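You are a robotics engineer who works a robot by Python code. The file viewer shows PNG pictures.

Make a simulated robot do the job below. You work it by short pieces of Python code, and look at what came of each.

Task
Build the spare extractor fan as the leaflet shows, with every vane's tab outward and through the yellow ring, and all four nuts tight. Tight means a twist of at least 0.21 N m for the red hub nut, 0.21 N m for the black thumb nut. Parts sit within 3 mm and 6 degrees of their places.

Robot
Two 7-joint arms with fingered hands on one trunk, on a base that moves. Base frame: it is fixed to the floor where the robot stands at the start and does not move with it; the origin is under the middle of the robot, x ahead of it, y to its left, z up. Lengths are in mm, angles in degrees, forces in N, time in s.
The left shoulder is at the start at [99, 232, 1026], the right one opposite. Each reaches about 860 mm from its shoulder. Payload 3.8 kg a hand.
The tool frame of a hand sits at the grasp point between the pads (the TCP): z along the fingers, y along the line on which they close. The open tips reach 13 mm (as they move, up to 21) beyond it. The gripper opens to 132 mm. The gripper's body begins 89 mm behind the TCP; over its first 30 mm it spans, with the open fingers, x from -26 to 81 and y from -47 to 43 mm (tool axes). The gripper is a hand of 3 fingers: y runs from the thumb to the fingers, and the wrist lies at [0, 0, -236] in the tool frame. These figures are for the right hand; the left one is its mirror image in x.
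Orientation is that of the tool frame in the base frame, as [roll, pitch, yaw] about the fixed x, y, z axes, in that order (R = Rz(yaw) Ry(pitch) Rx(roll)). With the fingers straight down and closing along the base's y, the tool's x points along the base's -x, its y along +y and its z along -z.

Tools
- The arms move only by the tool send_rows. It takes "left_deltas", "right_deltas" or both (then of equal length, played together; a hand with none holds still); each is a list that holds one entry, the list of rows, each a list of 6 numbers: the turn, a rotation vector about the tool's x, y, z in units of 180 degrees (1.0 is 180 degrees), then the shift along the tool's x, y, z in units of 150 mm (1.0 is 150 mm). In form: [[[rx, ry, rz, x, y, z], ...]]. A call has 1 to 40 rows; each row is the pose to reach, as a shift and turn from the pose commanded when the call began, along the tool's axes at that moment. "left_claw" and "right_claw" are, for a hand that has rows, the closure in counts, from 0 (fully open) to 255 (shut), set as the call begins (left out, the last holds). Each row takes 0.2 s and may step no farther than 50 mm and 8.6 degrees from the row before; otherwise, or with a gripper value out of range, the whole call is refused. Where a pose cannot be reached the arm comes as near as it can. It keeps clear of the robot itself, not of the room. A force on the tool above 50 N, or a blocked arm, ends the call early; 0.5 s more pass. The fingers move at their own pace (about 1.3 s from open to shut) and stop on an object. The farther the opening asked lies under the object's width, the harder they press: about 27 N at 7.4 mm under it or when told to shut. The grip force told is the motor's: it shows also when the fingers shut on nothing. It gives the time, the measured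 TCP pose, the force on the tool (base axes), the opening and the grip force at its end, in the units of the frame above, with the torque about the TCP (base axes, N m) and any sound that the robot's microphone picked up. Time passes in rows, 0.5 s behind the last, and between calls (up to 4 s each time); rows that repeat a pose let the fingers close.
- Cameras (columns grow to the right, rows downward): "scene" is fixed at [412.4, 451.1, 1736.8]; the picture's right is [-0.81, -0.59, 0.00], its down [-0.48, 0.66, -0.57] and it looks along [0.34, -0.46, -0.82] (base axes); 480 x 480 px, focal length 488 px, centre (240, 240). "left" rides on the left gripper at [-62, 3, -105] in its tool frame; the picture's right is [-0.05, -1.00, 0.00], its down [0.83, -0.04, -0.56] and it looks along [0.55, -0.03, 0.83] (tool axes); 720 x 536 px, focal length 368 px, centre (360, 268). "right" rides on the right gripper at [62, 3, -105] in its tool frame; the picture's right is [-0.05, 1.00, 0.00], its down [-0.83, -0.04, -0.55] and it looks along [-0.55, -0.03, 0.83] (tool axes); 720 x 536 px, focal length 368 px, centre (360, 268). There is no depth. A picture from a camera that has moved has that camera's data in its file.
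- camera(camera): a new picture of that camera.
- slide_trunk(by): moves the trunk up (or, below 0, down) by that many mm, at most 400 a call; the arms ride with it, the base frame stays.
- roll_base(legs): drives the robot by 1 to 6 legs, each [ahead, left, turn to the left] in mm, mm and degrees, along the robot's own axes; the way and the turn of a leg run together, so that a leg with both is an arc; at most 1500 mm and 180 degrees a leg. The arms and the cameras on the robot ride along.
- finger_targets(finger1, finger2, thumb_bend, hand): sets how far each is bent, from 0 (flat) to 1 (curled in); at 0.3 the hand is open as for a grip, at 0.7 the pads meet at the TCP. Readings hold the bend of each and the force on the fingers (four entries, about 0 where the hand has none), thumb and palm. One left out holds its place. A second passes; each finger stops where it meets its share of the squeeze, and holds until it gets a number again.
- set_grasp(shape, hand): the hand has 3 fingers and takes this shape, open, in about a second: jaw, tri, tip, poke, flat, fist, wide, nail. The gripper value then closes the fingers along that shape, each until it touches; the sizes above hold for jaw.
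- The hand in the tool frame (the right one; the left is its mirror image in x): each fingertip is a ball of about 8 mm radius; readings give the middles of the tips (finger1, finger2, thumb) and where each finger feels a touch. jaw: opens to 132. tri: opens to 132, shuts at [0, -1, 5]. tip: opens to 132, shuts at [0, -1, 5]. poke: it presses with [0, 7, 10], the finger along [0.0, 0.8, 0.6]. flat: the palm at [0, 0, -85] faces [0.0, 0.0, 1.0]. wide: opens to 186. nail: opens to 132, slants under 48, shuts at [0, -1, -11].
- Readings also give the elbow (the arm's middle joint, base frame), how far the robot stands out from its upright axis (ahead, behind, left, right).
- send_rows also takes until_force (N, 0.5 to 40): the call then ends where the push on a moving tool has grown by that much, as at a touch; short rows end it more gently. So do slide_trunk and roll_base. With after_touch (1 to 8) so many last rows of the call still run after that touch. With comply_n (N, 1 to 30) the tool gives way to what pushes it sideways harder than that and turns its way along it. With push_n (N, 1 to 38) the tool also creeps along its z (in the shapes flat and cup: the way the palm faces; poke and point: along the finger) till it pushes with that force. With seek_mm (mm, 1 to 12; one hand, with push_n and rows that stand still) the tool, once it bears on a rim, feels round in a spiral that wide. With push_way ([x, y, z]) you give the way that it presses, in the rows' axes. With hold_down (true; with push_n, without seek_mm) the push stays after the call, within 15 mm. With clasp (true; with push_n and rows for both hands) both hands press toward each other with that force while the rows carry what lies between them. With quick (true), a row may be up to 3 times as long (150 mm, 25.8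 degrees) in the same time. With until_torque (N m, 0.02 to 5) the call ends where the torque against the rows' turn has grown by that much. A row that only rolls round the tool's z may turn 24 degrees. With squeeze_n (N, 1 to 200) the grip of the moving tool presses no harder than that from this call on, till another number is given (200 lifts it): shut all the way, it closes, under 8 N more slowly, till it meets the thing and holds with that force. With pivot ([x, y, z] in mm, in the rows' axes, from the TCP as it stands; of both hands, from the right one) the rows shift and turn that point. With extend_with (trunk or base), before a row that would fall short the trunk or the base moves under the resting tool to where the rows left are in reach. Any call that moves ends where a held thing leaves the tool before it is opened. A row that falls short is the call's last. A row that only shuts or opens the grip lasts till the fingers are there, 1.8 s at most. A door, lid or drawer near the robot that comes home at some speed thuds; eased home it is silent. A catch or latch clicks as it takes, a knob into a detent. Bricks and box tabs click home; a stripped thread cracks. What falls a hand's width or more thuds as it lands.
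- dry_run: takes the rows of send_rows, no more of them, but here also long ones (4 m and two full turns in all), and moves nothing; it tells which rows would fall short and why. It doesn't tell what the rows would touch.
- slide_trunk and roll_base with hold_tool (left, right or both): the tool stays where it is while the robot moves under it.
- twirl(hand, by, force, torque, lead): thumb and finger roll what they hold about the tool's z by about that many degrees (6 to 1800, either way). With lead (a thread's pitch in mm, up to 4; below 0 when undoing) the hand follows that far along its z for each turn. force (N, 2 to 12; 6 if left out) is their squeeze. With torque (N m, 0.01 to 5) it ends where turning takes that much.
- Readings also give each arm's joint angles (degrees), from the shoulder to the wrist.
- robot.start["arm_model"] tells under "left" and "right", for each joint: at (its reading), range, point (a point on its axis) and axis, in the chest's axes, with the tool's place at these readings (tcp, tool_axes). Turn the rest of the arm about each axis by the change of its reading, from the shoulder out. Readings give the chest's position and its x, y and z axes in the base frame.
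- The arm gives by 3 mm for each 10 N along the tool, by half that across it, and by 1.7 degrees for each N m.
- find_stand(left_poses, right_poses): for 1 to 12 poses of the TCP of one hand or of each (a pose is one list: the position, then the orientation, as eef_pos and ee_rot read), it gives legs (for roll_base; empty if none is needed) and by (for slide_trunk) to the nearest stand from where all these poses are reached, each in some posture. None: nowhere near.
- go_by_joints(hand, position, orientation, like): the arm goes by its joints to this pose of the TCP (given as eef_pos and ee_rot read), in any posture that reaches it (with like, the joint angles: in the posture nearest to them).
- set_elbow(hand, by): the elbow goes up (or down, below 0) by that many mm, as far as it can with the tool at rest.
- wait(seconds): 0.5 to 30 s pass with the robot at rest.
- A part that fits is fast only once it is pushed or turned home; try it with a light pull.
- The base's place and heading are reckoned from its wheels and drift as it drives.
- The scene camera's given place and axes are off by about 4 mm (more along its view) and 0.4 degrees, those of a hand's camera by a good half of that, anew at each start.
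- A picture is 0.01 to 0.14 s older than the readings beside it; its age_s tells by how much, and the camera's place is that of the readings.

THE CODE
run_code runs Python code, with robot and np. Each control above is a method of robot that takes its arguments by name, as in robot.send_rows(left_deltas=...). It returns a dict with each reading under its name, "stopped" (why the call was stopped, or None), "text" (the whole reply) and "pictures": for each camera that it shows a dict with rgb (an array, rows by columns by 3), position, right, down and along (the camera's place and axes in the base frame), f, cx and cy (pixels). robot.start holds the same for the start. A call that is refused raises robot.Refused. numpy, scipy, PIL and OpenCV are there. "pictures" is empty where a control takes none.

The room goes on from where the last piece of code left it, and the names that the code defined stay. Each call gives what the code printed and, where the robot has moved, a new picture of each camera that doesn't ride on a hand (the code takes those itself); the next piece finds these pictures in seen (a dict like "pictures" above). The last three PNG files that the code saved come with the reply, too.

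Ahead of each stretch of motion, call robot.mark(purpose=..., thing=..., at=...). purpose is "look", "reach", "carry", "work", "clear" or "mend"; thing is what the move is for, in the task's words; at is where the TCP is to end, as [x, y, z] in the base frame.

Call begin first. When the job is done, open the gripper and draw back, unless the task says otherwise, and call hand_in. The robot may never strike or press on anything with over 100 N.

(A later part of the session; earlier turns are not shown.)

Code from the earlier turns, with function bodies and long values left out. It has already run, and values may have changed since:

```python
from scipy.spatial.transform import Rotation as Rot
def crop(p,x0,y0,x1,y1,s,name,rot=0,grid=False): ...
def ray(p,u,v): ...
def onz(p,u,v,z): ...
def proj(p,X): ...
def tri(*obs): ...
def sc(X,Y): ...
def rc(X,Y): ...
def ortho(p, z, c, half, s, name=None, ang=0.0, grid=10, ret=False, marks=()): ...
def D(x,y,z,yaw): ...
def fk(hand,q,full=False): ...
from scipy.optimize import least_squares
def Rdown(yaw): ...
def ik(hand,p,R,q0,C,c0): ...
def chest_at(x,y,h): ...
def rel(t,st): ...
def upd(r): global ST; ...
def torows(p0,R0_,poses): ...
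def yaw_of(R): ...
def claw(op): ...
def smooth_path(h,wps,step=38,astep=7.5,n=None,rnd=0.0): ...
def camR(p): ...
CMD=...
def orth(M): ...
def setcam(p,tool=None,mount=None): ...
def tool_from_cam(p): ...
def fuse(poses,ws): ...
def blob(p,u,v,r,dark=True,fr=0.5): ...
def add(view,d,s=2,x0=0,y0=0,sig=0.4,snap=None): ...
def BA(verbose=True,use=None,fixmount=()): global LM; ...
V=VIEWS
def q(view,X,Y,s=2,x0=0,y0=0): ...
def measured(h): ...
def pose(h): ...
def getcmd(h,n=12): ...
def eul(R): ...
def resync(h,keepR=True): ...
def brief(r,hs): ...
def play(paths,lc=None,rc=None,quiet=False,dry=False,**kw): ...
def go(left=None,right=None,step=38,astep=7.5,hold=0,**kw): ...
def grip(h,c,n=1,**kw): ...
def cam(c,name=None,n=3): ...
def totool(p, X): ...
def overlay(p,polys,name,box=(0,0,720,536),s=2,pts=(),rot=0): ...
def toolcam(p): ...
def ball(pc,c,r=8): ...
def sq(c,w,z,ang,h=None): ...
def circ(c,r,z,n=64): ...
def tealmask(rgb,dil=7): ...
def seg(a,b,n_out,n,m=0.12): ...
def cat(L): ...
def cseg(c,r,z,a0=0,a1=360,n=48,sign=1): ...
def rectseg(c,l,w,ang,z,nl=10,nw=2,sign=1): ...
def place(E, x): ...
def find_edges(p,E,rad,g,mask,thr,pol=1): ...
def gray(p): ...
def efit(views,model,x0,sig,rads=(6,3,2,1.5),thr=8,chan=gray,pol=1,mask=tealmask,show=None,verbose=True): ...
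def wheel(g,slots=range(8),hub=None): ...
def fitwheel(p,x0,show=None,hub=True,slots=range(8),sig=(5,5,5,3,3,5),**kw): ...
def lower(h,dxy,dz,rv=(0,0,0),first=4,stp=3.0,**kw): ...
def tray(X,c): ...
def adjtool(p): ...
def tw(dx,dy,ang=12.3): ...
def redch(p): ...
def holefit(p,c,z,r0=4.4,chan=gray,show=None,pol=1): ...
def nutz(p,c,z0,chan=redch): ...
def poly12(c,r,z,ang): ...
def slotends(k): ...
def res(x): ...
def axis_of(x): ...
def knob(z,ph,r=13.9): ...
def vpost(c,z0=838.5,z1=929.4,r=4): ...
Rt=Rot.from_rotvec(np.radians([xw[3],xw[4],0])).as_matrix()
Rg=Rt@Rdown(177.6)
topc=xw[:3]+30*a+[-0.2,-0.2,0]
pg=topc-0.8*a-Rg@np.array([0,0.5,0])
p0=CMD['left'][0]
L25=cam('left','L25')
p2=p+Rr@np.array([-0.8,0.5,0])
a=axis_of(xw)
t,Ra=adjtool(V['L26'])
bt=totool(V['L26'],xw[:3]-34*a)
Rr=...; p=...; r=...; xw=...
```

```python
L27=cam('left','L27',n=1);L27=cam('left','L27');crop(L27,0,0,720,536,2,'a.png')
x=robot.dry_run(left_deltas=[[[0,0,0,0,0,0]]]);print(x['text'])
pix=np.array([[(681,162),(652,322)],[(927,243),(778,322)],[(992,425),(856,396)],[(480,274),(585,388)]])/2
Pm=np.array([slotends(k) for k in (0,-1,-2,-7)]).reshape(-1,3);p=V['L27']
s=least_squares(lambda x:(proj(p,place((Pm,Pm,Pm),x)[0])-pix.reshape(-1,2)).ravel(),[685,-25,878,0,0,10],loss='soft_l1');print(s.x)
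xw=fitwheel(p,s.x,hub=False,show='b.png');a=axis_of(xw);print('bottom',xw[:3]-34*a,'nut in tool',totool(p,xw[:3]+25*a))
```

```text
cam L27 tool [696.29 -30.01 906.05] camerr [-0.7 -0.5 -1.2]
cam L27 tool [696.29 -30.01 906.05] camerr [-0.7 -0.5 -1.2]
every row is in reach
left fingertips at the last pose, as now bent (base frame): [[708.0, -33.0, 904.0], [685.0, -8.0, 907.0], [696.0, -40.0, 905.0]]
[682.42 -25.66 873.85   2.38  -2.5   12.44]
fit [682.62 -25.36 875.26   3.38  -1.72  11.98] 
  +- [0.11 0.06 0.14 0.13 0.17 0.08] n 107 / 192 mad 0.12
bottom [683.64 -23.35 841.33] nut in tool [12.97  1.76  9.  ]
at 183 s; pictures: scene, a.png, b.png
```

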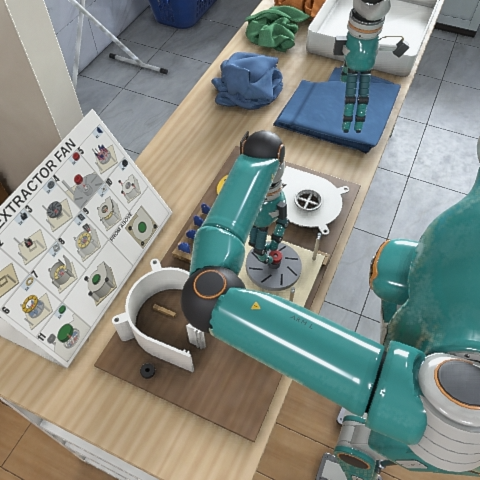

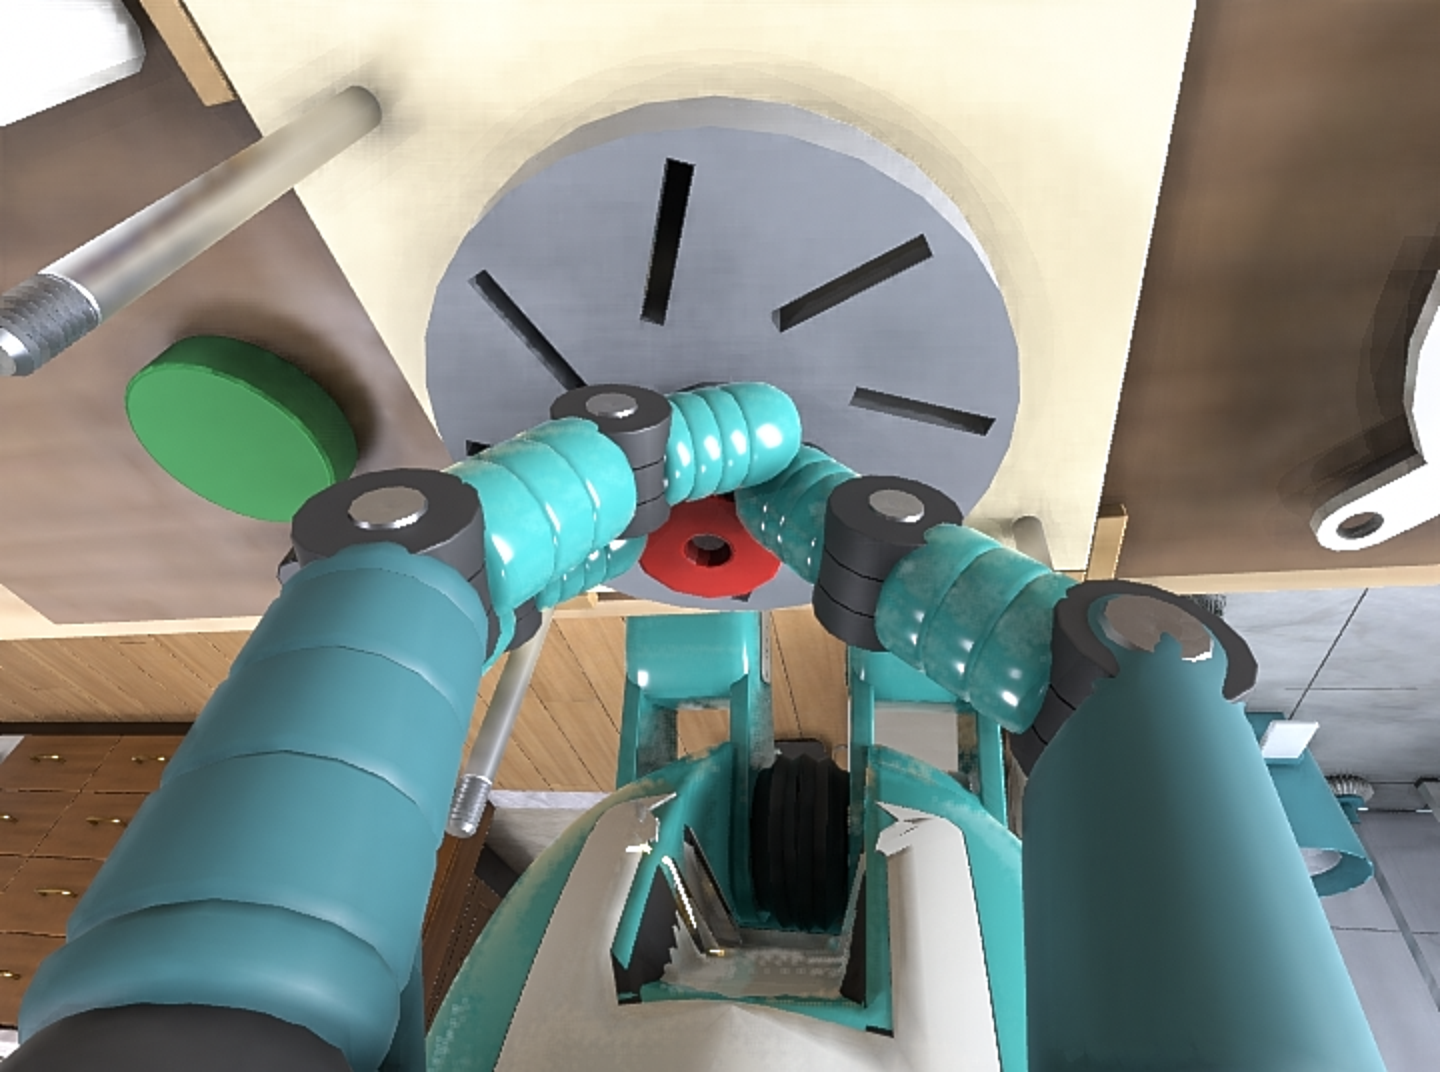

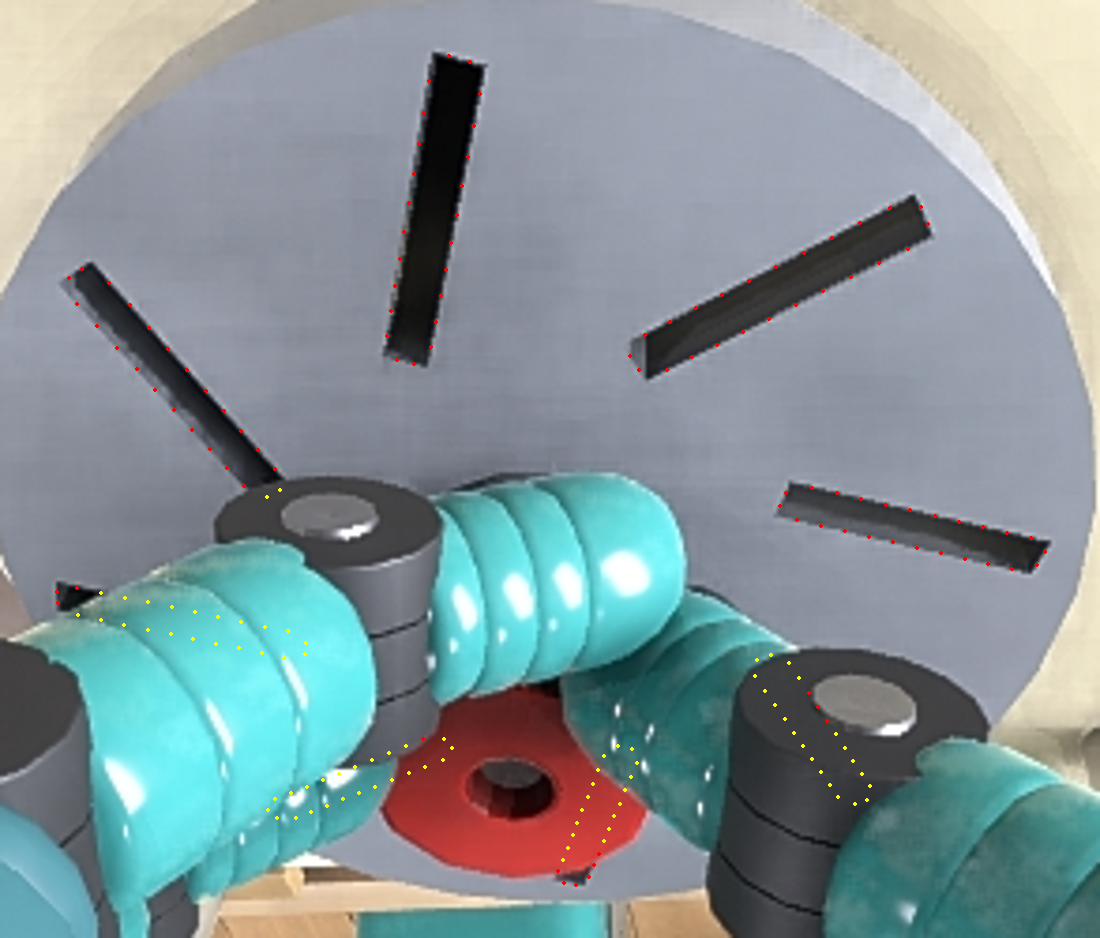

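```python
robot.mark(purpose="mend",thing="red hub nut",at=[683.4,-22.7,902.6])
r=grip('left',claw(50))
pg=np.array([683.0,-23.2,902.6]);Rg=Rdown(177.6);p0=CMD['left'][0]
r=go(left=[((p0+pg)/2+[0,0,2],orth(CMD['left'][1]+Rg)),(pg,Rg)],step=8,astep=4)
L28=cam('left','L28');crop(L28,0,0,720,536,2,'a.png')
xw=fitwheel(V['L28'],[683.2,-22.5,873.2,0,0,12],hub=False);a=axis_of(xw);print(totool(V['L28'],xw[:3]+30*a),r['left_fingertips'])
x=nutz(V['L28'],xw[:2],xw[2]+30);print('nut top above wheel',x[2]-xw[2])
```

```text
left pos [696.2, -29.5, 905.8] rot [173.4, -12.1, 178.5] err [-0.4  0.4 -1.4] F [-0.9, -0.7, -0.2] T [0.01, 0.01, 0.0] open 49.6 grip 0.1
   ['clock: 184.3'] | stopped: None
   tips [[-12.2, 31.8, 4.7], [11.4, 34.3, 5.0], [0.6, -33.7, 3.4]] ff [0.0, 0.0, 0.0, 0.1, 0.0, 0.0] {}
left pos [683.4, -22.7, 901.0] rot [180.0, 0.1, 177.5] err [ 0.4  0.5 -1.6] F [-0.2, -0.4, 0.6] T [0.04, -0.01, 0.02] open 50.0 grip 0.0
   ['clock: 185.7'] | stopped: None
cam L28 tool [683.1  -23.26 902.45] camerr [-0.  -0.5  0.7]
fit [683.23 -22.98 872.98   0.04  -0.06  11.9 ] 
  +- [0.05 0.03 0.12 0.15 0.13 0.05] n 149 / 192 mad 0.09
[-0.09  0.27 -0.53] [[-12.4, 33.1, 5.5], [12.4, 32.5, 5.2], [0.6, -33.7, 3.4]]
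fit [681.95 -23.29 902.07] 
  +- [0.47 0.05 0.81] n 36 / 36 mad 0.12
nut top above wheel 29.095558416214203
at 186 s; pictures: scene, a.png
```

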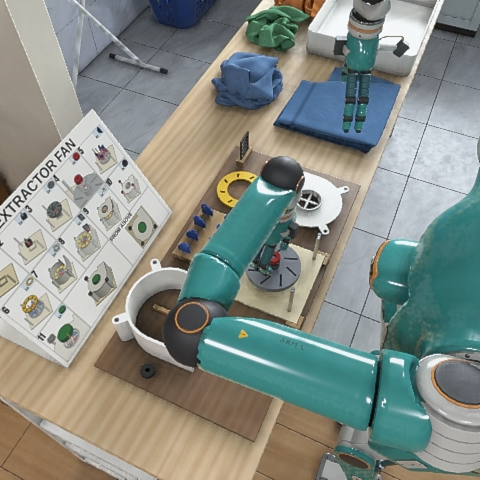

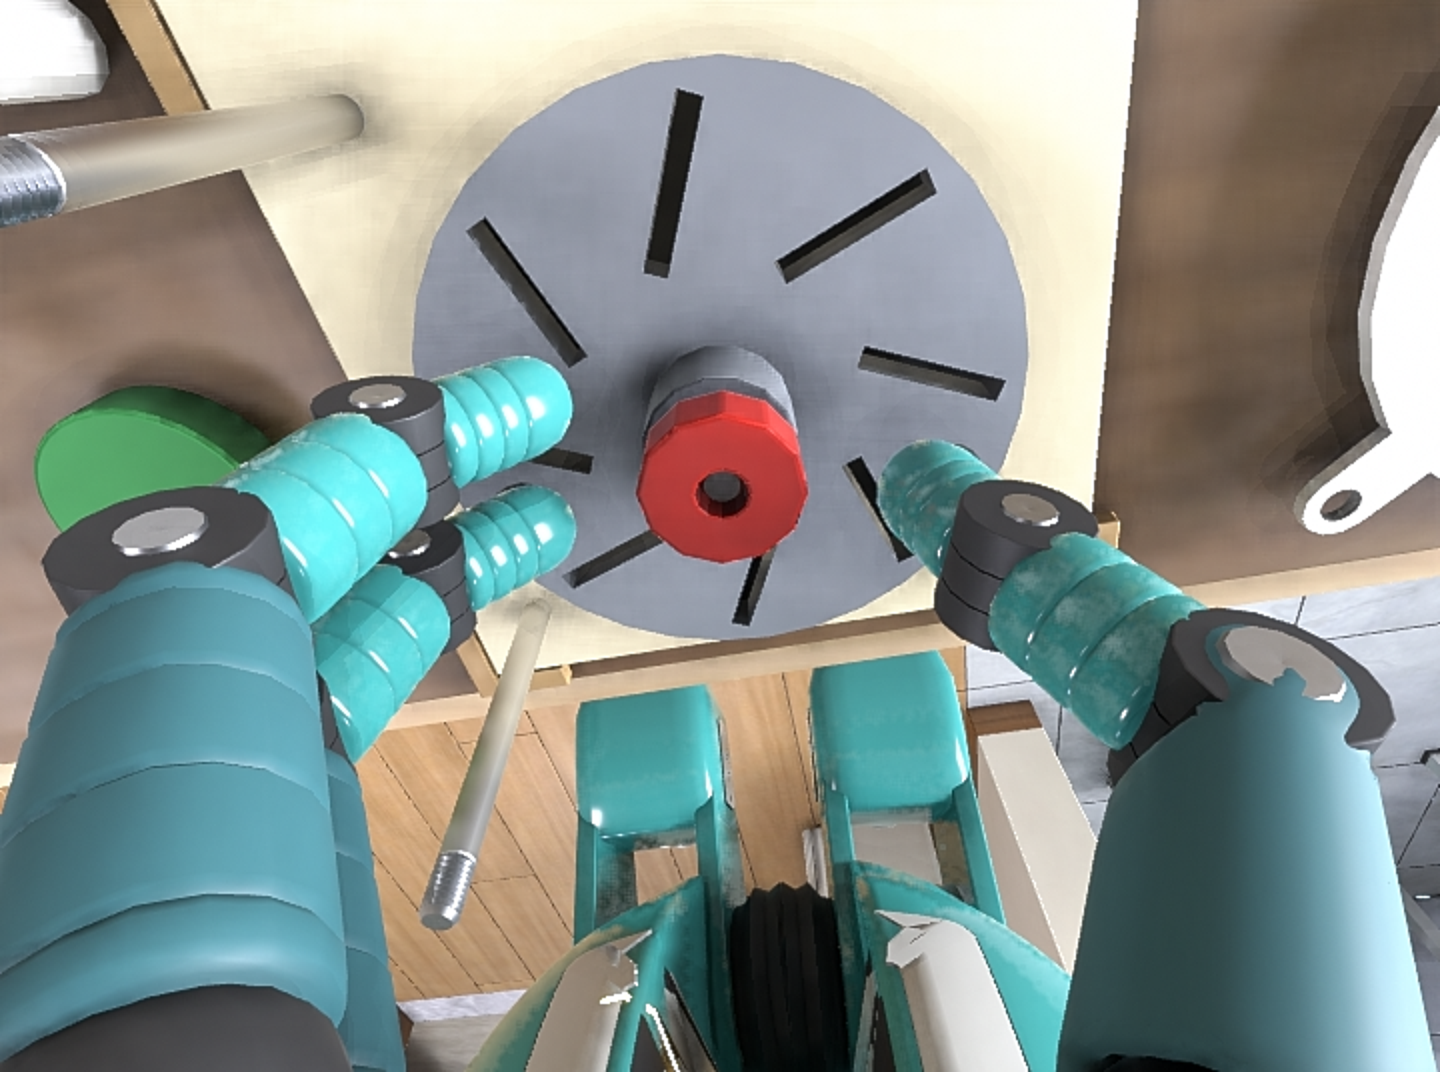

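```python
robot.mark(purpose="work",thing="red hub nut",at=[683.0,-23.2,902.6])
r=grip('left',255,squeeze_n=20)
L29=cam('left',n=1);L29=cam('left','L29');crop(L29,180,100,540,370,4,'a.png')
xw=fitwheel(V['L29'],[683.2,-22.5,873.2,0,0,12],hub=False);a=axis_of(xw);print(totool(V['L29'],xw[:3]+30*a))
```

```text
left pos [683.1, -23.0, 900.6] rot [179.9, 0.1, 177.5] err [ 0.1  0.2 -2. ] F [-0.8, -0.9, 0.2] T [0.01, 0.0, -0.03] open 20.7 grip 13.4
   ['clock: 187.5'] | stopped: None
   tips [[-11.7, 16.8, 5.5], [11.9, 17.1, 4.8], [-0.4, -17.8, 3.8]] ff [7.2, 6.1, 0.1, 0.1, 12.9, 0.1] {'left_touch': [[-7.5, 12.7, 5.6], [7.9, 13.6, 5.5], [-0.8, -11.7, 4.2]]}
cam None tool [682.9  -23.42 902.19] camerr [-0.3 -0.7  0.3]
cam L29 tool [682.9  -23.42 902.19] camerr [-0.3 -0.7  0.3]
fit [683.7  -22.17 873.23  -0.28  -0.12  13.09] 
  +- [0.05 0.03 0.13 0.2  0.2  0.05] n 116 / 192 mad 0.12
[-0.68  1.42 -1.03]
at 188 s; pictures: scene, a.png
```

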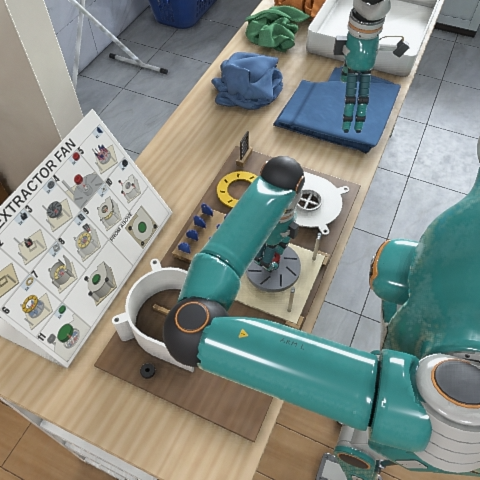

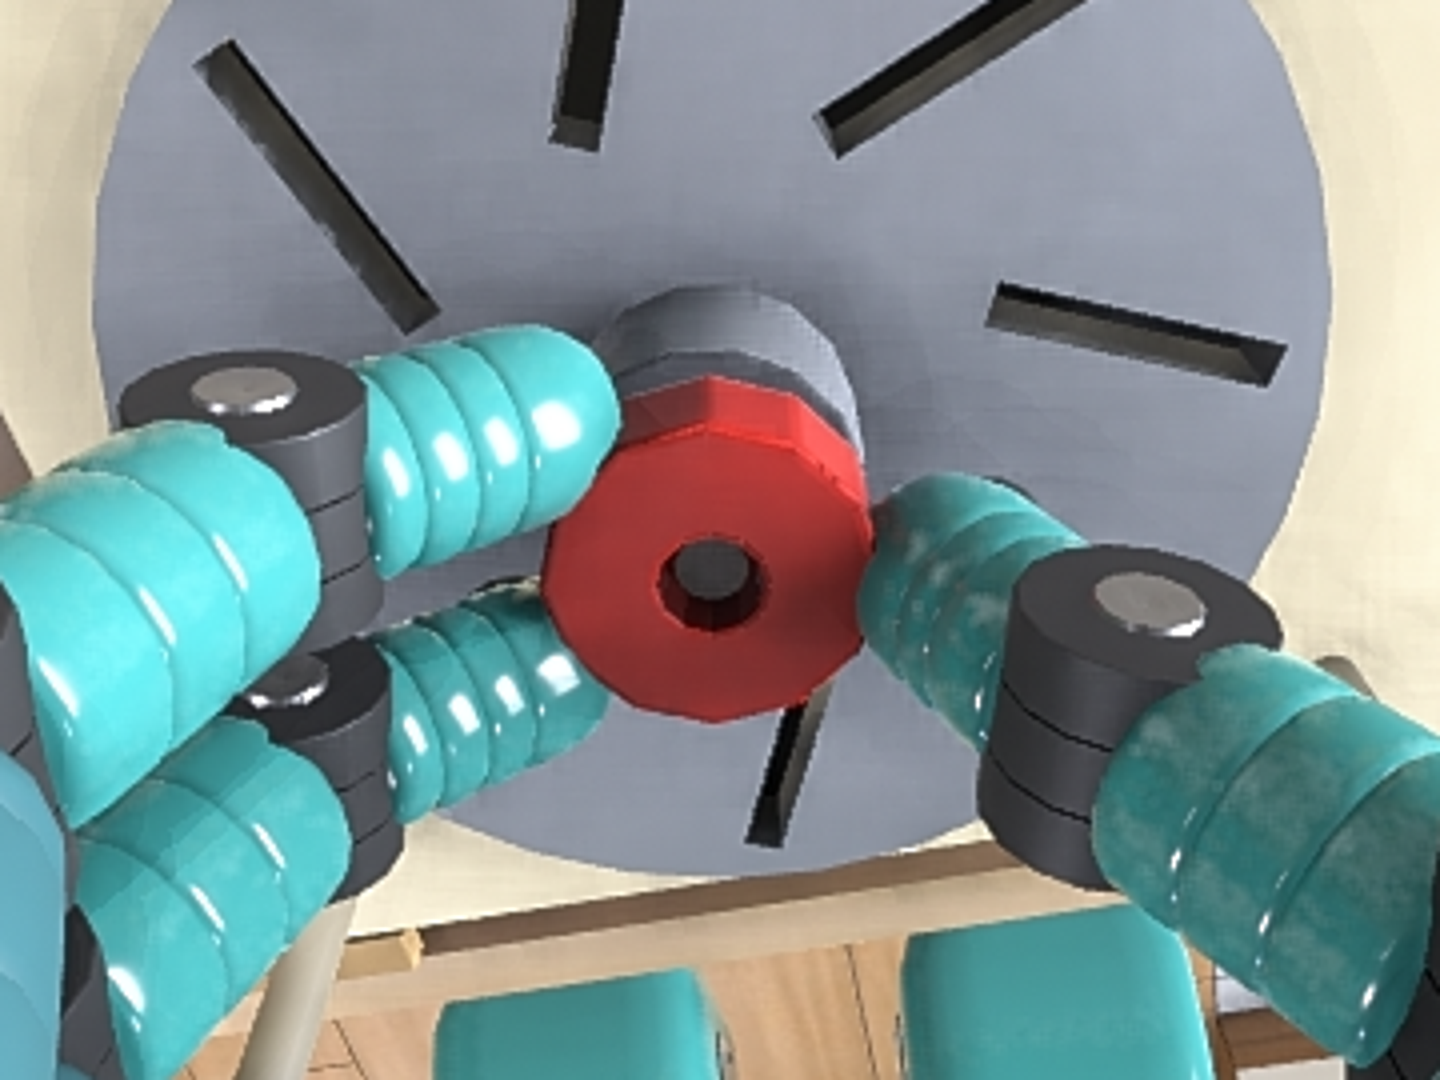

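```python
def turn(h,total,stp,piv=(0,0,0),**kw):
    p,Rr=CMD[h];piv=np.array(piv,float);c=p+Rr@piv;n=int(np.ceil(abs(total)/stp));path=[]
    for k in range(1,n+1):
        Rk=Rr@Rot.from_euler('z',total*k/n,degrees=True).as_matrix();path.append((c-Rk@piv,Rk))
    r=play({h:path},**kw)
    print('   tips',r[h+'_fingertips'],'ff',r[h+'_finger forces'],'j7',r[h+'_joint angles'][6]);return r
r=turn('left',30,1.5,(-0.5,1,0),push_n=5,until_torque=0.27)
L30=cam('left',n=1);L30=cam('left','L30');crop(L30,180,100,540,370,4,'a.png')
xw=fitwheel(V['L30'],[683.2,-22.5,873.2,0,0,11.5],hub=False);a=axis_of(xw);print(totool(V['L30'],xw[:3]+30*a))
```

```text
left pos [683.2, -23.2, 901.0] rot [179.6, 0.1, 147.8] err [ 0.7 -0.7  3.2] F [-1.4, -1.6, 5.2] T [0.05, 0.02, 0.02] open 20.5 grip 19.9
   ['clock: 194.3'] | stopped: None
   tips [[-11.7, 16.8, 5.5], [11.9, 15.8, 4.9], [-0.2, -18.4, 3.3]] ff [10.0, 11.6, 0.1, 0.1, 19.8, 0.0] j7 -37.6
cam None tool [682.29 -24.   900.56] camerr [-0.9 -2.1  2.5]
cam L30 tool [682.29 -24.   900.56] camerr [-0.9 -2.1  2.5]
fit [683.75 -23.48 873.44  -0.09   0.03  10.48] 
  +- [0.05 0.04 0.13 0.18 0.14 0.05] n 129 / 192 mad 0.12
[-0.95  1.28 -2.88]
at 194 s; pictures: scene, a.png
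```

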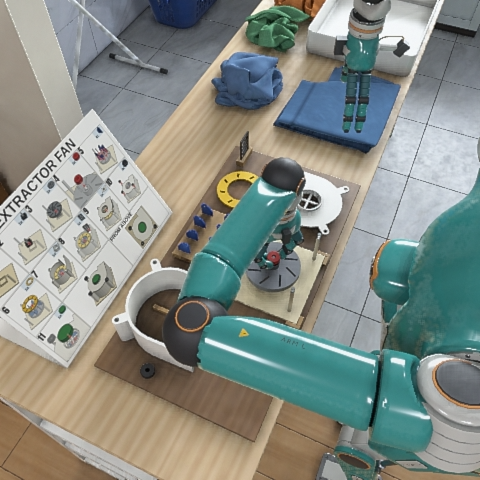

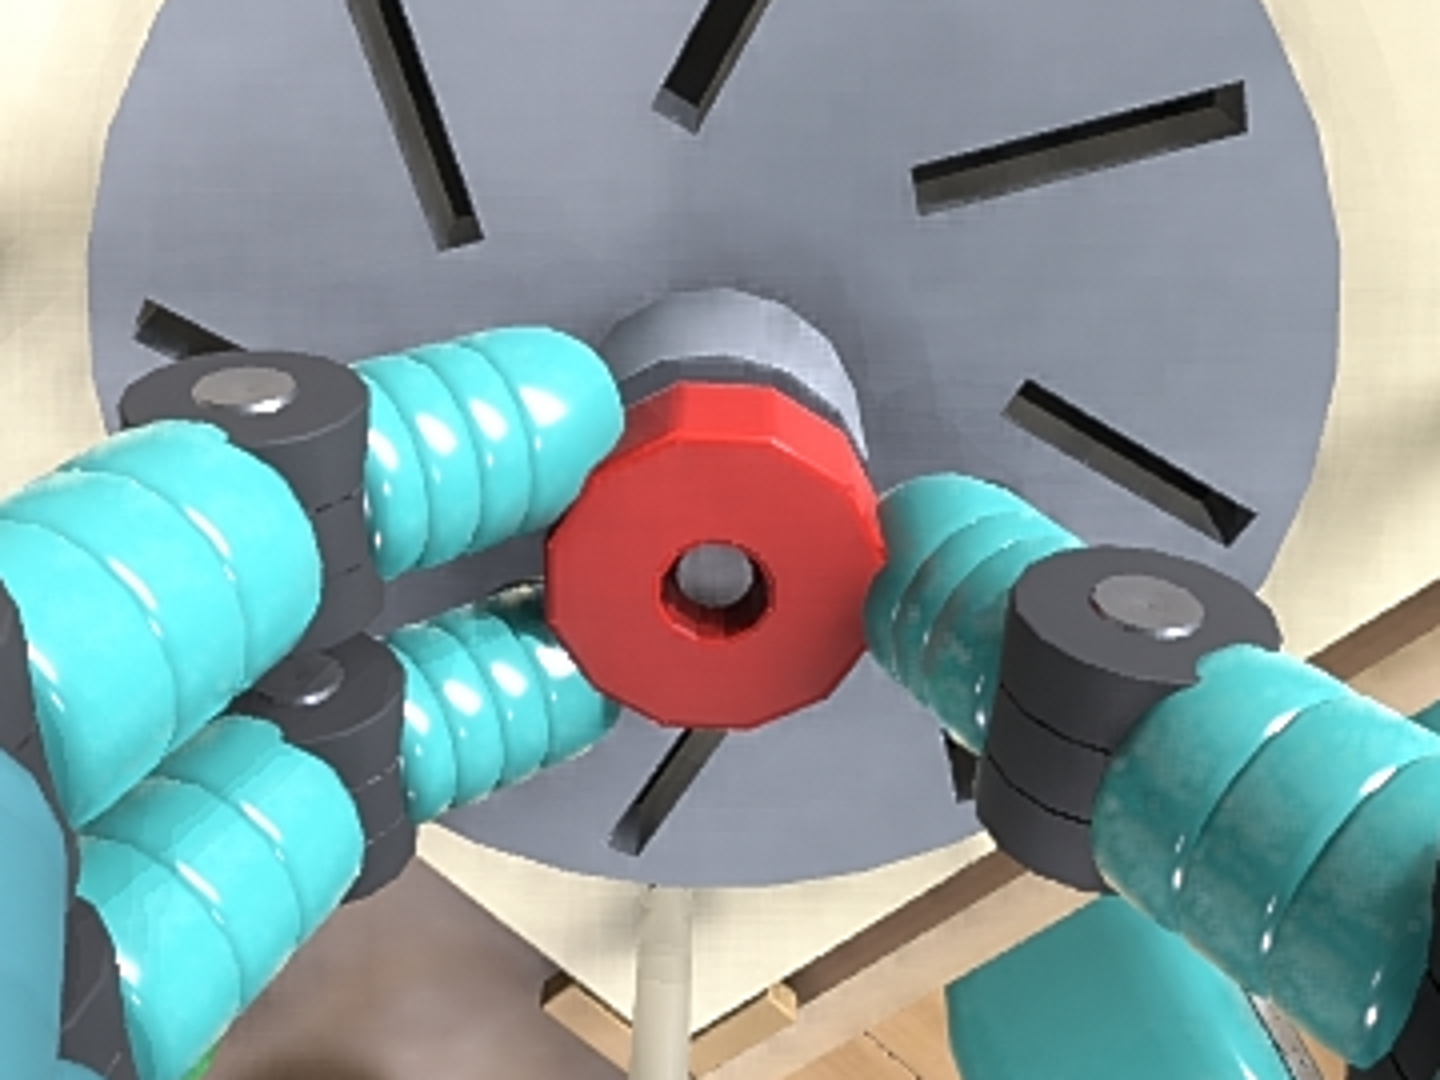

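```python
r=turn('left',100,4,(-0.7,1,0),push_n=2.5,until_torque=0.27)
L31=cam('left',n=1);L31=cam('left','L31');crop(L31,180,100,540,370,4,'a.png')
xw=fitwheel(V['L31'],[683.2,-22.9,873.2,0,0,10.5],hub=False);a=axis_of(xw);print(totool(V['L31'],xw[:3]+30*a))
```

```text
left pos [682.1, -21.4, 900.8] rot [179.9, -0.2, 90.1] err [-0.3 -0.2  0.2] F [-0.6, 1.0, -1.1] T [0.05, -0.02, 0.26] open 20.5 grip 20.1
   ['clock: 199.4', 'stopped in row 16 (left hand): the torque grew by the amount asked; the commanded pose is now the measured one'] | stopped: stopped in row 16 (left hand): the torque grew by the amount asked; the commanded pose is now the measured one
   tips [[-11.2, 18.3, 4.7], [11.6, 15.3, 3.6], [-0.2, -18.4, 3.3]] ff [10.3, 12.3, 0.0, 0.0, 20.2, 0.1] j7 -95.2
cam None tool [682.12 -21.31 901.06] camerr [-0.6 -0.2  1.2]
cam L31 tool [682.12 -21.31 901.06] camerr [-0.6 -0.2  1.2]
fit [683.39 -22.27 873.56  -0.03   0.1   10.21] 
  +- [0.03 0.05 0.13 0.17 0.19 0.05] n 119 / 192 mad 0.08
[-0.94  1.33 -2.5 ]
at 199 s; pictures: scene, a.png
```

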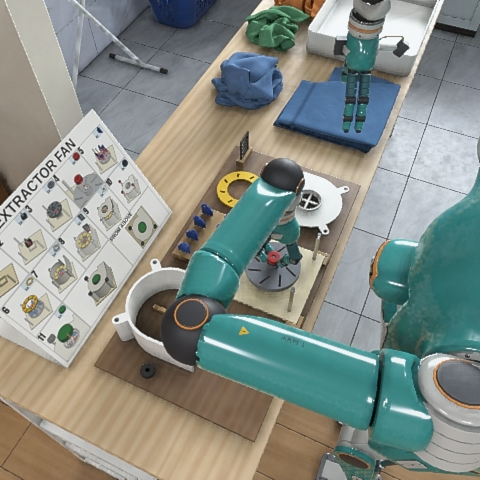

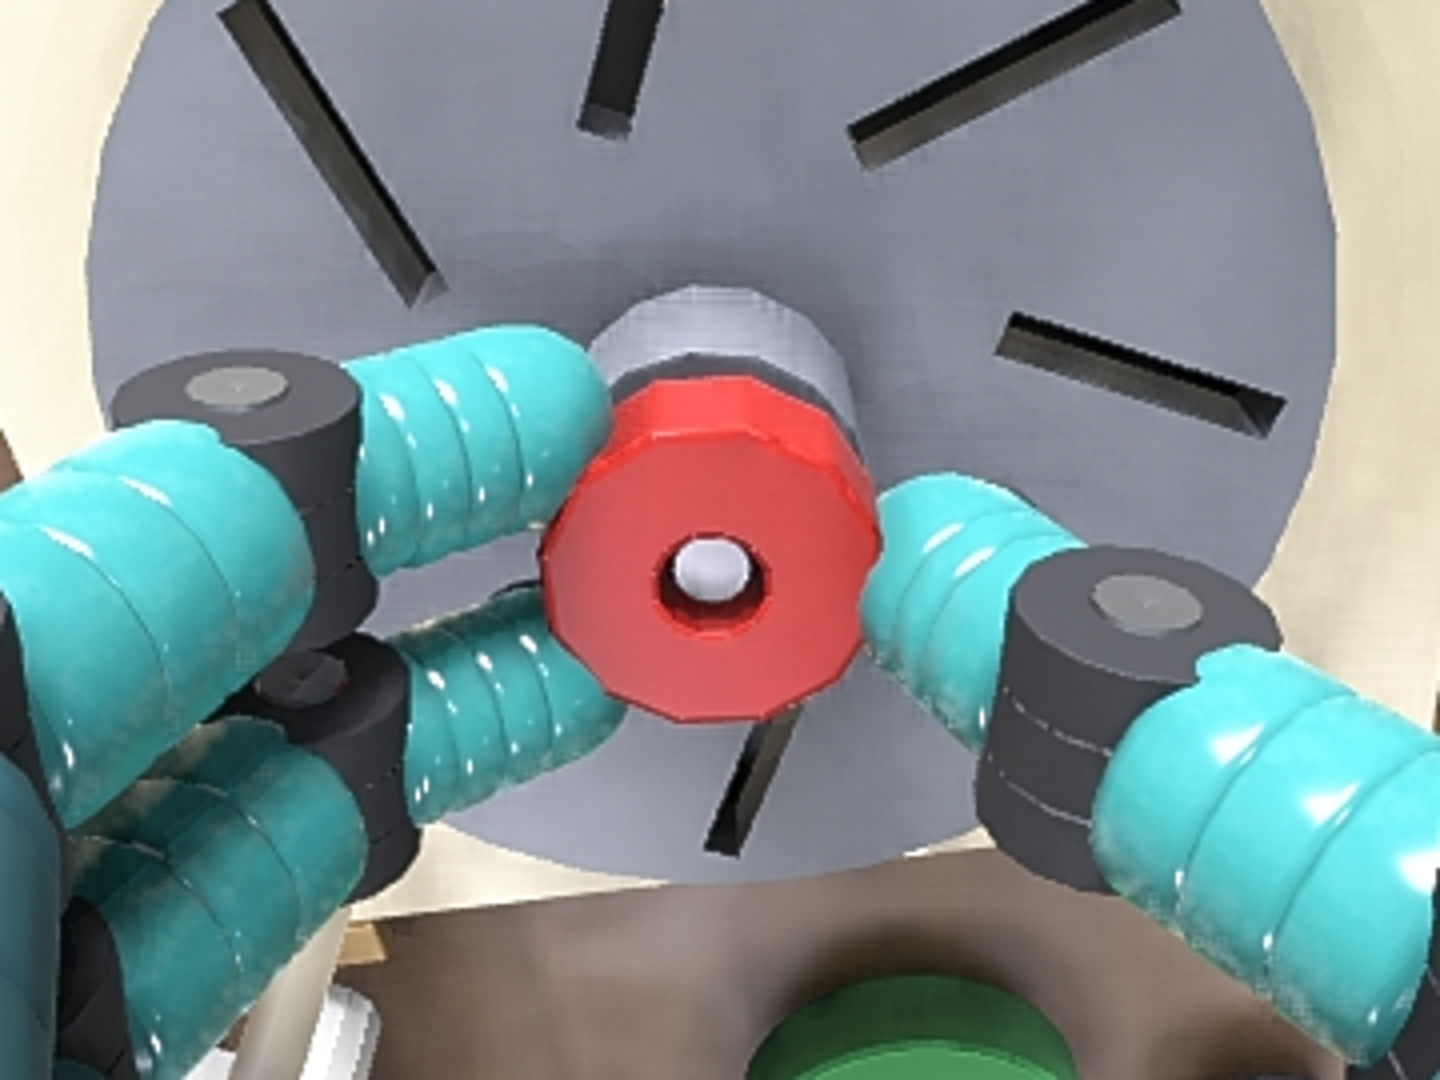

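```python
add('L15',dict(red=(707,518),n1=(405,484)),sig=0.6,snap=18)
add('L15',dict(r6=(712,1029)),sig=0.6,snap=9)
add('L15',dict(st2=(809,406)),sig=0.8)
add('L22',dict(n1=(688,776)),sig=0.5,snap=8);add('L22',dict(h1=(921,952),rk0=(644,729)),sig=0.8)
add('L17',dict(covB=(503,736),covC=(849,752),cross=(678,848),rk0=(1235,176)),sig=0.7);add('L17',dict(r4=(970,789),r3=(968,841)),sig=0.4,snap=9);add('L17',dict(n1=(1341,53)),sig=0.5,snap=16)
BA(False)
crop(V['L15'],360,305,475,425,10,'a.png',grid=10)
crop(V['L13'],250,255,460,400,7,'b.png',grid=10)
crop(V['L17'],550,100,720,365,5,'c.png',grid=10)
```

```text
snap L17 n1 -1.0185974310586516 1.957021976015099
at 199 s; pictures: a.png, b.png, c.png
```

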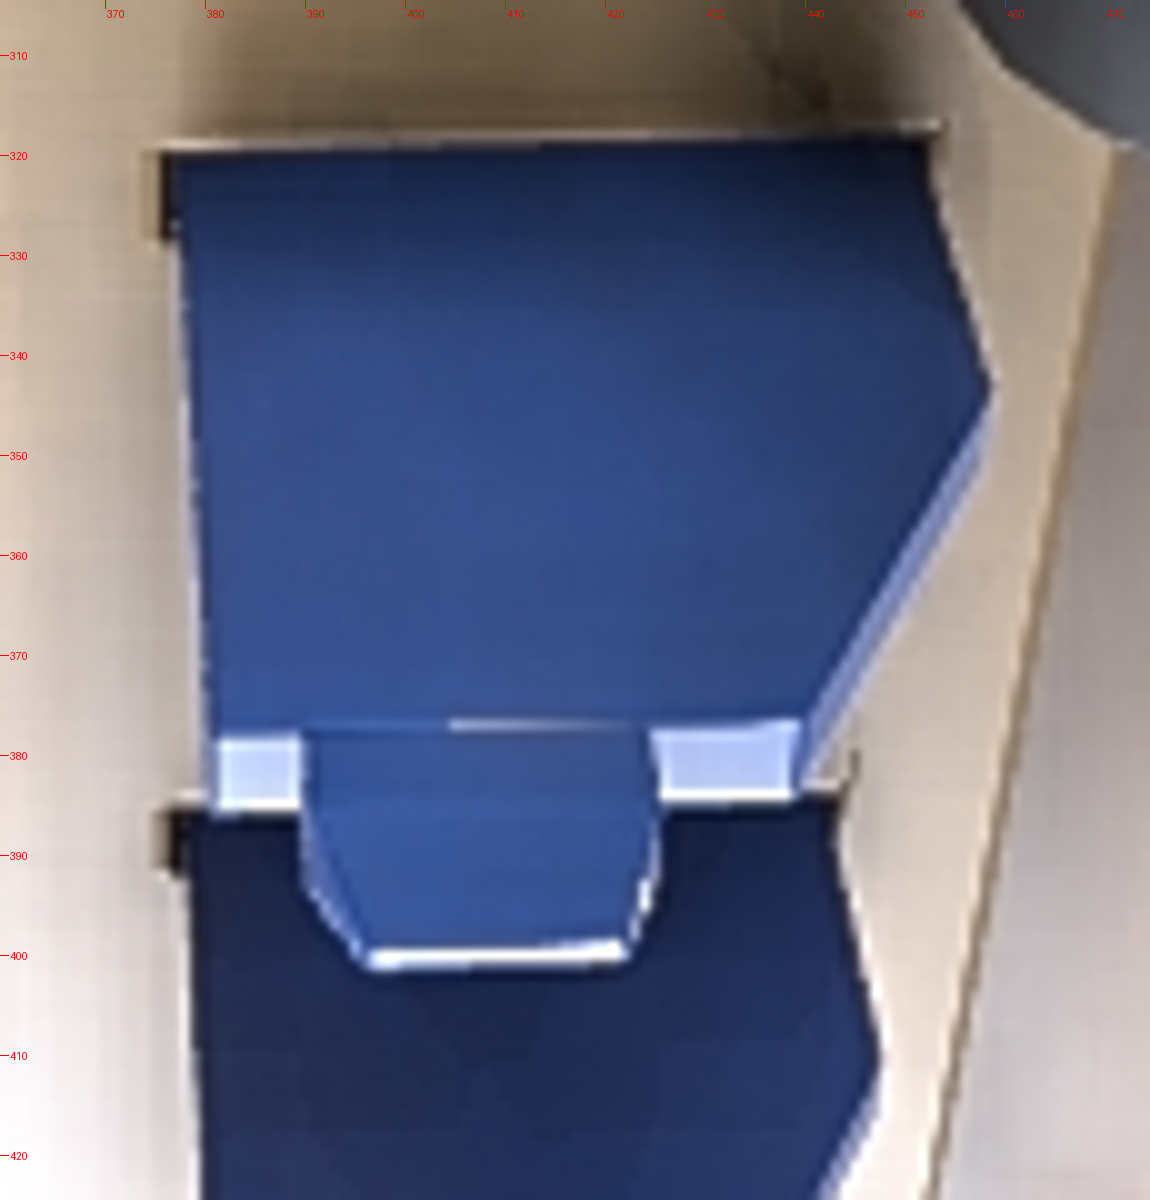

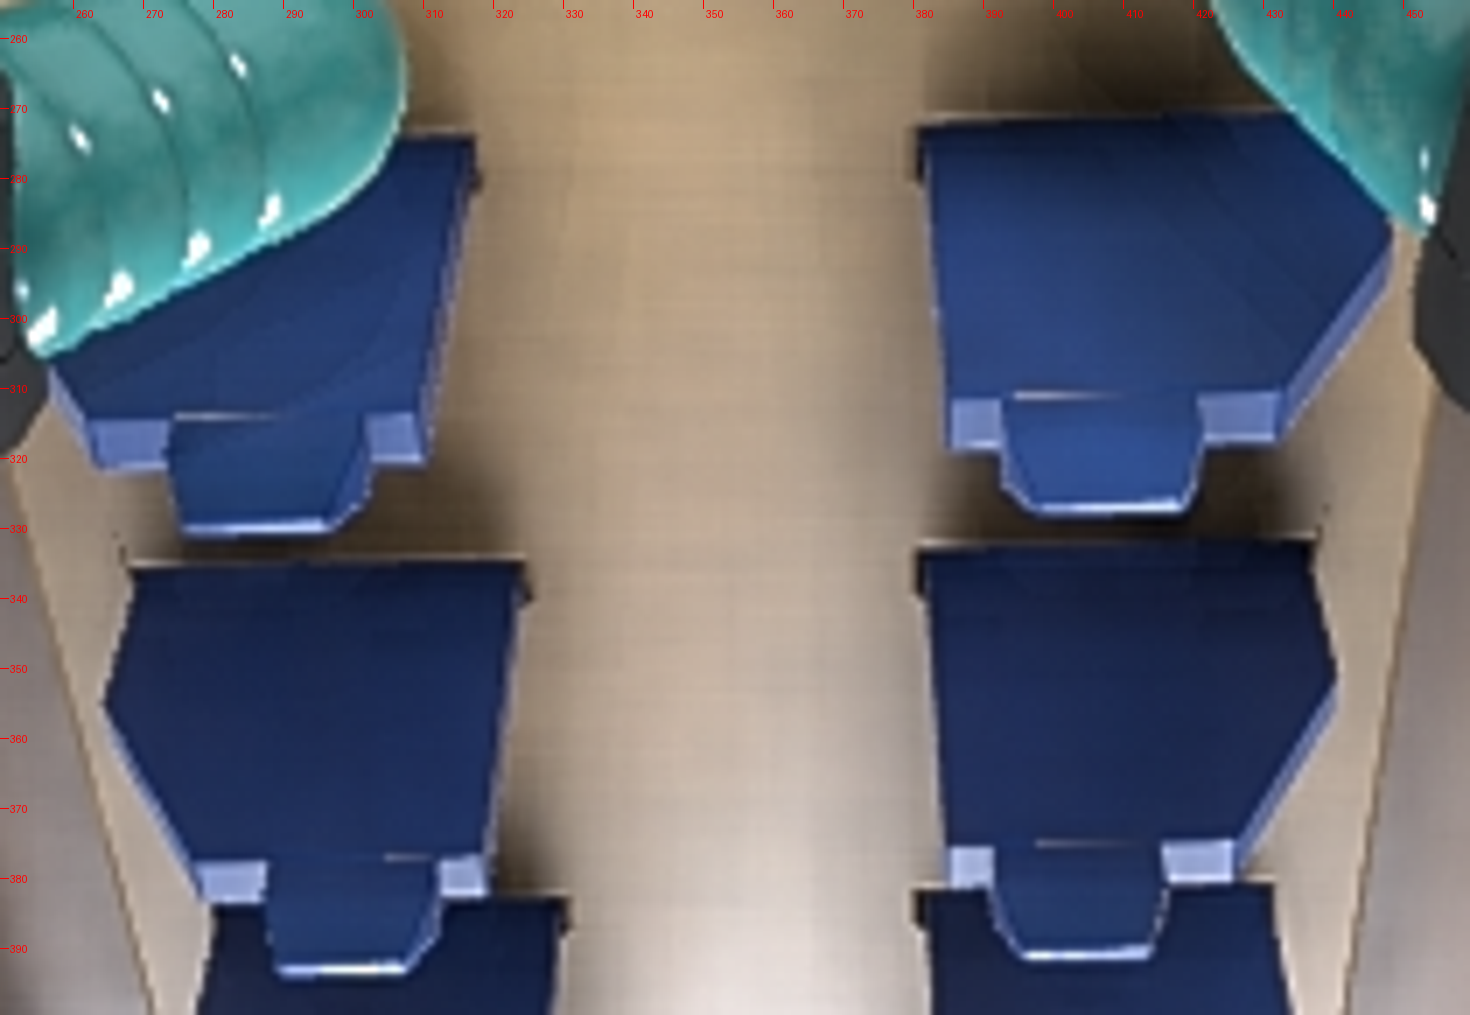

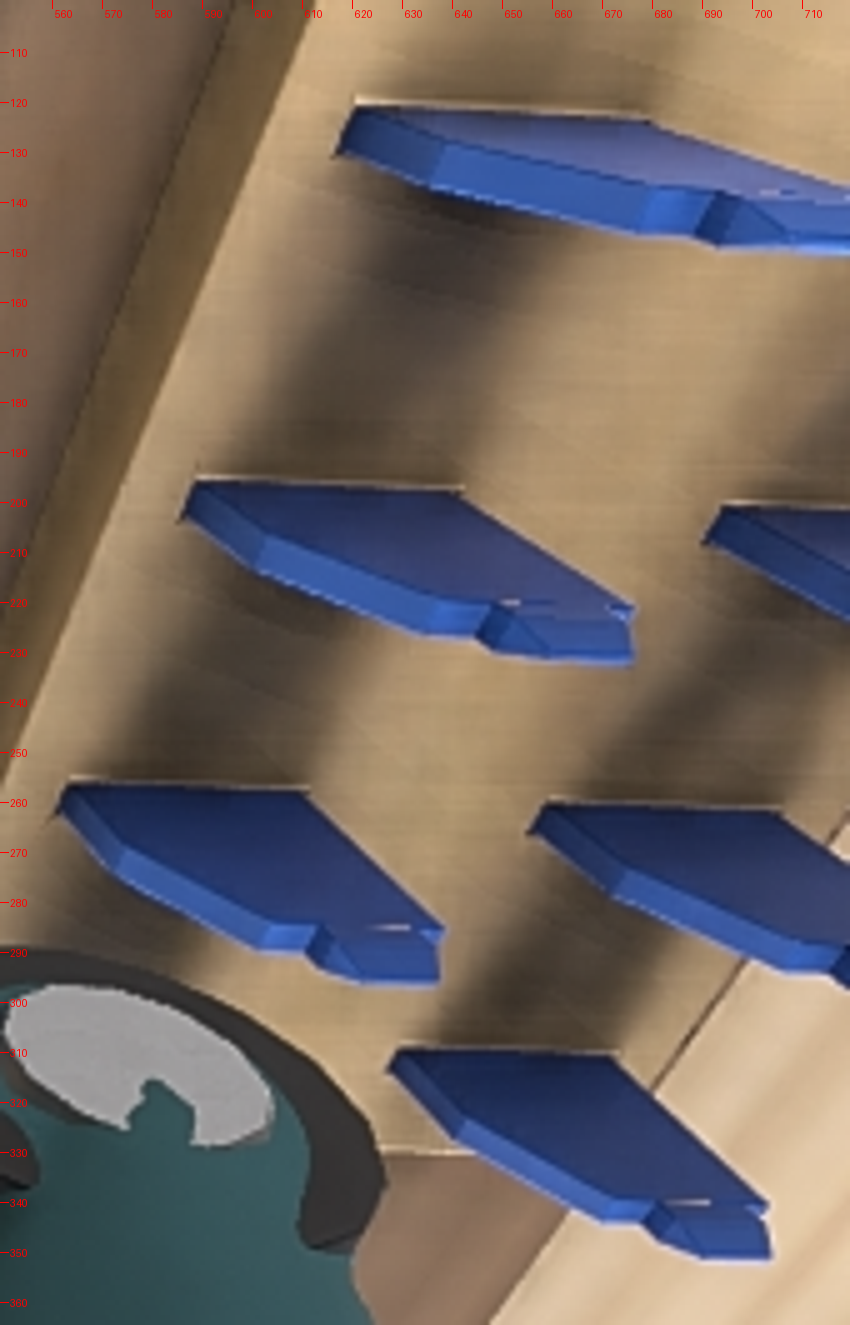

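```python
A_=dict(bi=((133,568),(197,480)),bo=((525,563),(463,490)),knee=((105,707),(266,537)),si=((192,862),(436,602)),so=((486,856),(634,607)),tb=((268,862),(494,602)),t0=((280,968),(548,655)),t1=((407,965),(634,658)))
X={k:tri(q('L13',*a_,7,250,255),q('L17',*b_,5,550,100)) for k,(a_,b_) in A_.items()}
c=(X['bi'][0]+X['bo'][0])/2;print(c)
for k,v in X.items(): print(k,tray(v[0],c),v[1])
# L15 face of far column row 1, on its vertical plane
def onplane(p,u,v,P0,n): 
    d=ray(p,u,v);return p['position']+d*((P0-p['position'])@n)/(d@n)
b0=onz(*q('L15',180,153,10,360,305),843.5);b1=onz(*q('L15',927,137,10,360,305),843.5);n_=np.array([-np.sin(np.radians(12.3)),np.cos(np.radians(12.3)),0]);cb=(b0+b1)/2
print(b0,b1,np.linalg.norm(b0-b1),np.degrees(np.arctan2(*(b1-b0)[1::-1])))
for k,w in dict(knee=(993,385),si=(800,720),so=(212,737),tb0=(302,735),tb1=(650,727),t0=(368,952),t1=(626,943)).items(): print(k,tray(onplane(*q('L15',*w,10,360,305),cb-(1.2*n_ if k in('t0','t1') else 0),n_),cb))
```

```text
[820.87   2.11 844.6 ]
bi [-14.44   0.1  844.57] [array([0.4, 1. ]), array([-0.4, -1. ])]
bo [ 14.44  -0.1  844.63] [array([0.2, 0.5]), array([-0.2, -0.5])]
knee [-13.9   -0.65 857.42] [array([0.4, 1. ]), array([-0.4, -0.9])]
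si [ -5.24  -0.75 871.06] [array([0.4, 1. ]), array([-0.5, -1. ])]
so [ 13.96  -0.71 870.98] [array([0.3, 0.7]), array([-0.4, -0.6])]
tb [ -0.13  -0.36 871.5 ] [array([0.4, 1. ]), array([-0.5, -0.9])]
t0 [  1.42  -2.37 878.2 ] [array([0.4, 1. ]), array([-0.5, -0.9])]
t1 [  9.49  -2.37 878.18] [array([0.4, 0.9]), array([-0.5, -0.8])]
[856.4   47.81 843.5 ] [883.92  53.56 843.5 ] 28.11630756220502 11.798548146935852
knee [ 13.65   0.   856.44]
si [  4.44  -0.   870.64]
so [-14.11   0.   870.74]
tb0 [-11.27   0.   870.75]
tb1 [ -0.3   -0.   870.77]
t0 [ -9.75  -1.2  877.93]
t1 [ -1.97  -1.2  877.83]
at 199 s; pictures: none, as the robot has not moved
```

```python
pc=toolcam(V['L30'])
ex=np.array([1.,0,0])
for nm,(u,v),xs in (('f1 dip',(240.75,197),(-19,-21)),('f2 dip',(255.5,269.5),(5,3)),('th dip',(467,251),(-7,-9)),('f1 dip L',(210.5,200),(-19,-21)),('f1 dip R',(271.5,197),(-19,-21))):
    print(nm,[onplane(pc,u,v,np.array([x,0,0.]),ex) for x in xs])
for nm,(u,v),xs in (('f1 pip L8',(136,256),(-21,-23)),('th pip L8',(597,318),(-9,-11)),('f1 dip L8',(242,197),(-19,-21)),('th dip L8',(467.5,251.5),(-7,-9)),('f1 dip shut',(307,202),(-19,-21)),('f1 pip shut',(193,254),(-21,-23))):
    print(nm,[onplane(pc,u,v,np.array([x,0,0.]),ex) for x in xs])
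print(onz(*q('L15',212,737,10,360,305),870.75)-onz(*q('L15',212,812,10,360,305),870.75), onz(*q('L13',92,420,7,250,255),870.75)-onz(*q('L13',95,468,7,250,255),870.75))
print(onz(*q('L17',646,185,5,550,100),870.75)-onz(*q('L17',634,233,5,550,100),870.75))
def vane_outline(t=4):
    return np.array([(-14,0),(14,0),(14,27.2),(11.2,27.2),(11.2,29.5),(9.7,34.3),(1.8,34.3),(0.2,29.5),(0.2,27.2),(-4.6,27.2),(-14,13),(-14,0)])
def vpoly(c,ang,side):
    o=vane_outline();P_=np.c_[o[:,0],np.full(len(o),side*2.0),o[:,1]];P_[5:7,1]=side*0.6
    return place((P_,P_,P_),[c[0],c[1],c[2],0,0,ang])[0]
c11=cb-2*n_
RK={}
for col,dx in (('f',0),('n',-58.3)):
    for row in range(4):
        out={'f':[1,1,0,0],'n':[0,0,0,1]}[col][row]
        RK[col+str(row)]=(np.r_[c11[:2]+tw(dx,-37*row),843.5],12.3+180*out)
for nm,vw,box,s_ in (('a.png','L13',(250,255,460,490),5),('b.png','R1',(365,210,500,310),9),('c.png','R2',(400,270,570,390),7)):
    overlay(V[vw],[(vpoly(c,a_,sd),1 if sd>0 else 0) for c,a_ in RK.values() for sd in (1,-1)],nm,box,s_)
```

```text
f1 dip [array([-19.  ,  34.53,  -9.27]), array([-21.  ,  33.05, -13.84])]
f2 dip [array([ 5.  , 33.09, -9.11]), array([  3.  ,  32.2 , -12.01])]
th dip [array([ -7.  , -29.79, -12.6 ]), array([ -9.  , -28.52, -16.02])]
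f1 dip L [array([-19.  ,  41.75, -12.17]), array([-21.  ,  39.93, -16.6 ])]
f1 dip R [array([-19.  ,  26.35,  -8.28]), array([-21.  ,  25.27, -12.91])]
f1 pip L8 [array([-21.  ,  44.93, -43.92]), array([-23.  ,  42.84, -46.96])]
th pip L8 [array([ -9.  , -50.88, -42.66]), array([-11.  , -48.74, -45.04])]
f1 dip L8 [array([-19.  ,  34.2 ,  -9.23]), array([-21.  ,  32.74, -13.81])]
th dip L8 [array([ -7.  , -29.87, -12.87]), array([ -9.  , -28.6 , -16.28])]
f1 dip shut [array([-19.  ,  16.29, -10.52]), array([-21.  ,  15.69, -15.03])]
f1 pip shut [array([-21.  ,  34.72, -42.35]), array([-23.  ,  33.16, -45.47])]
[-0.75  3.57  0.  ] [-0.28  3.66  0.  ]
[-1.85  3.57  0.  ]
at 199 s; pictures: a.png, b.png, c.png
```

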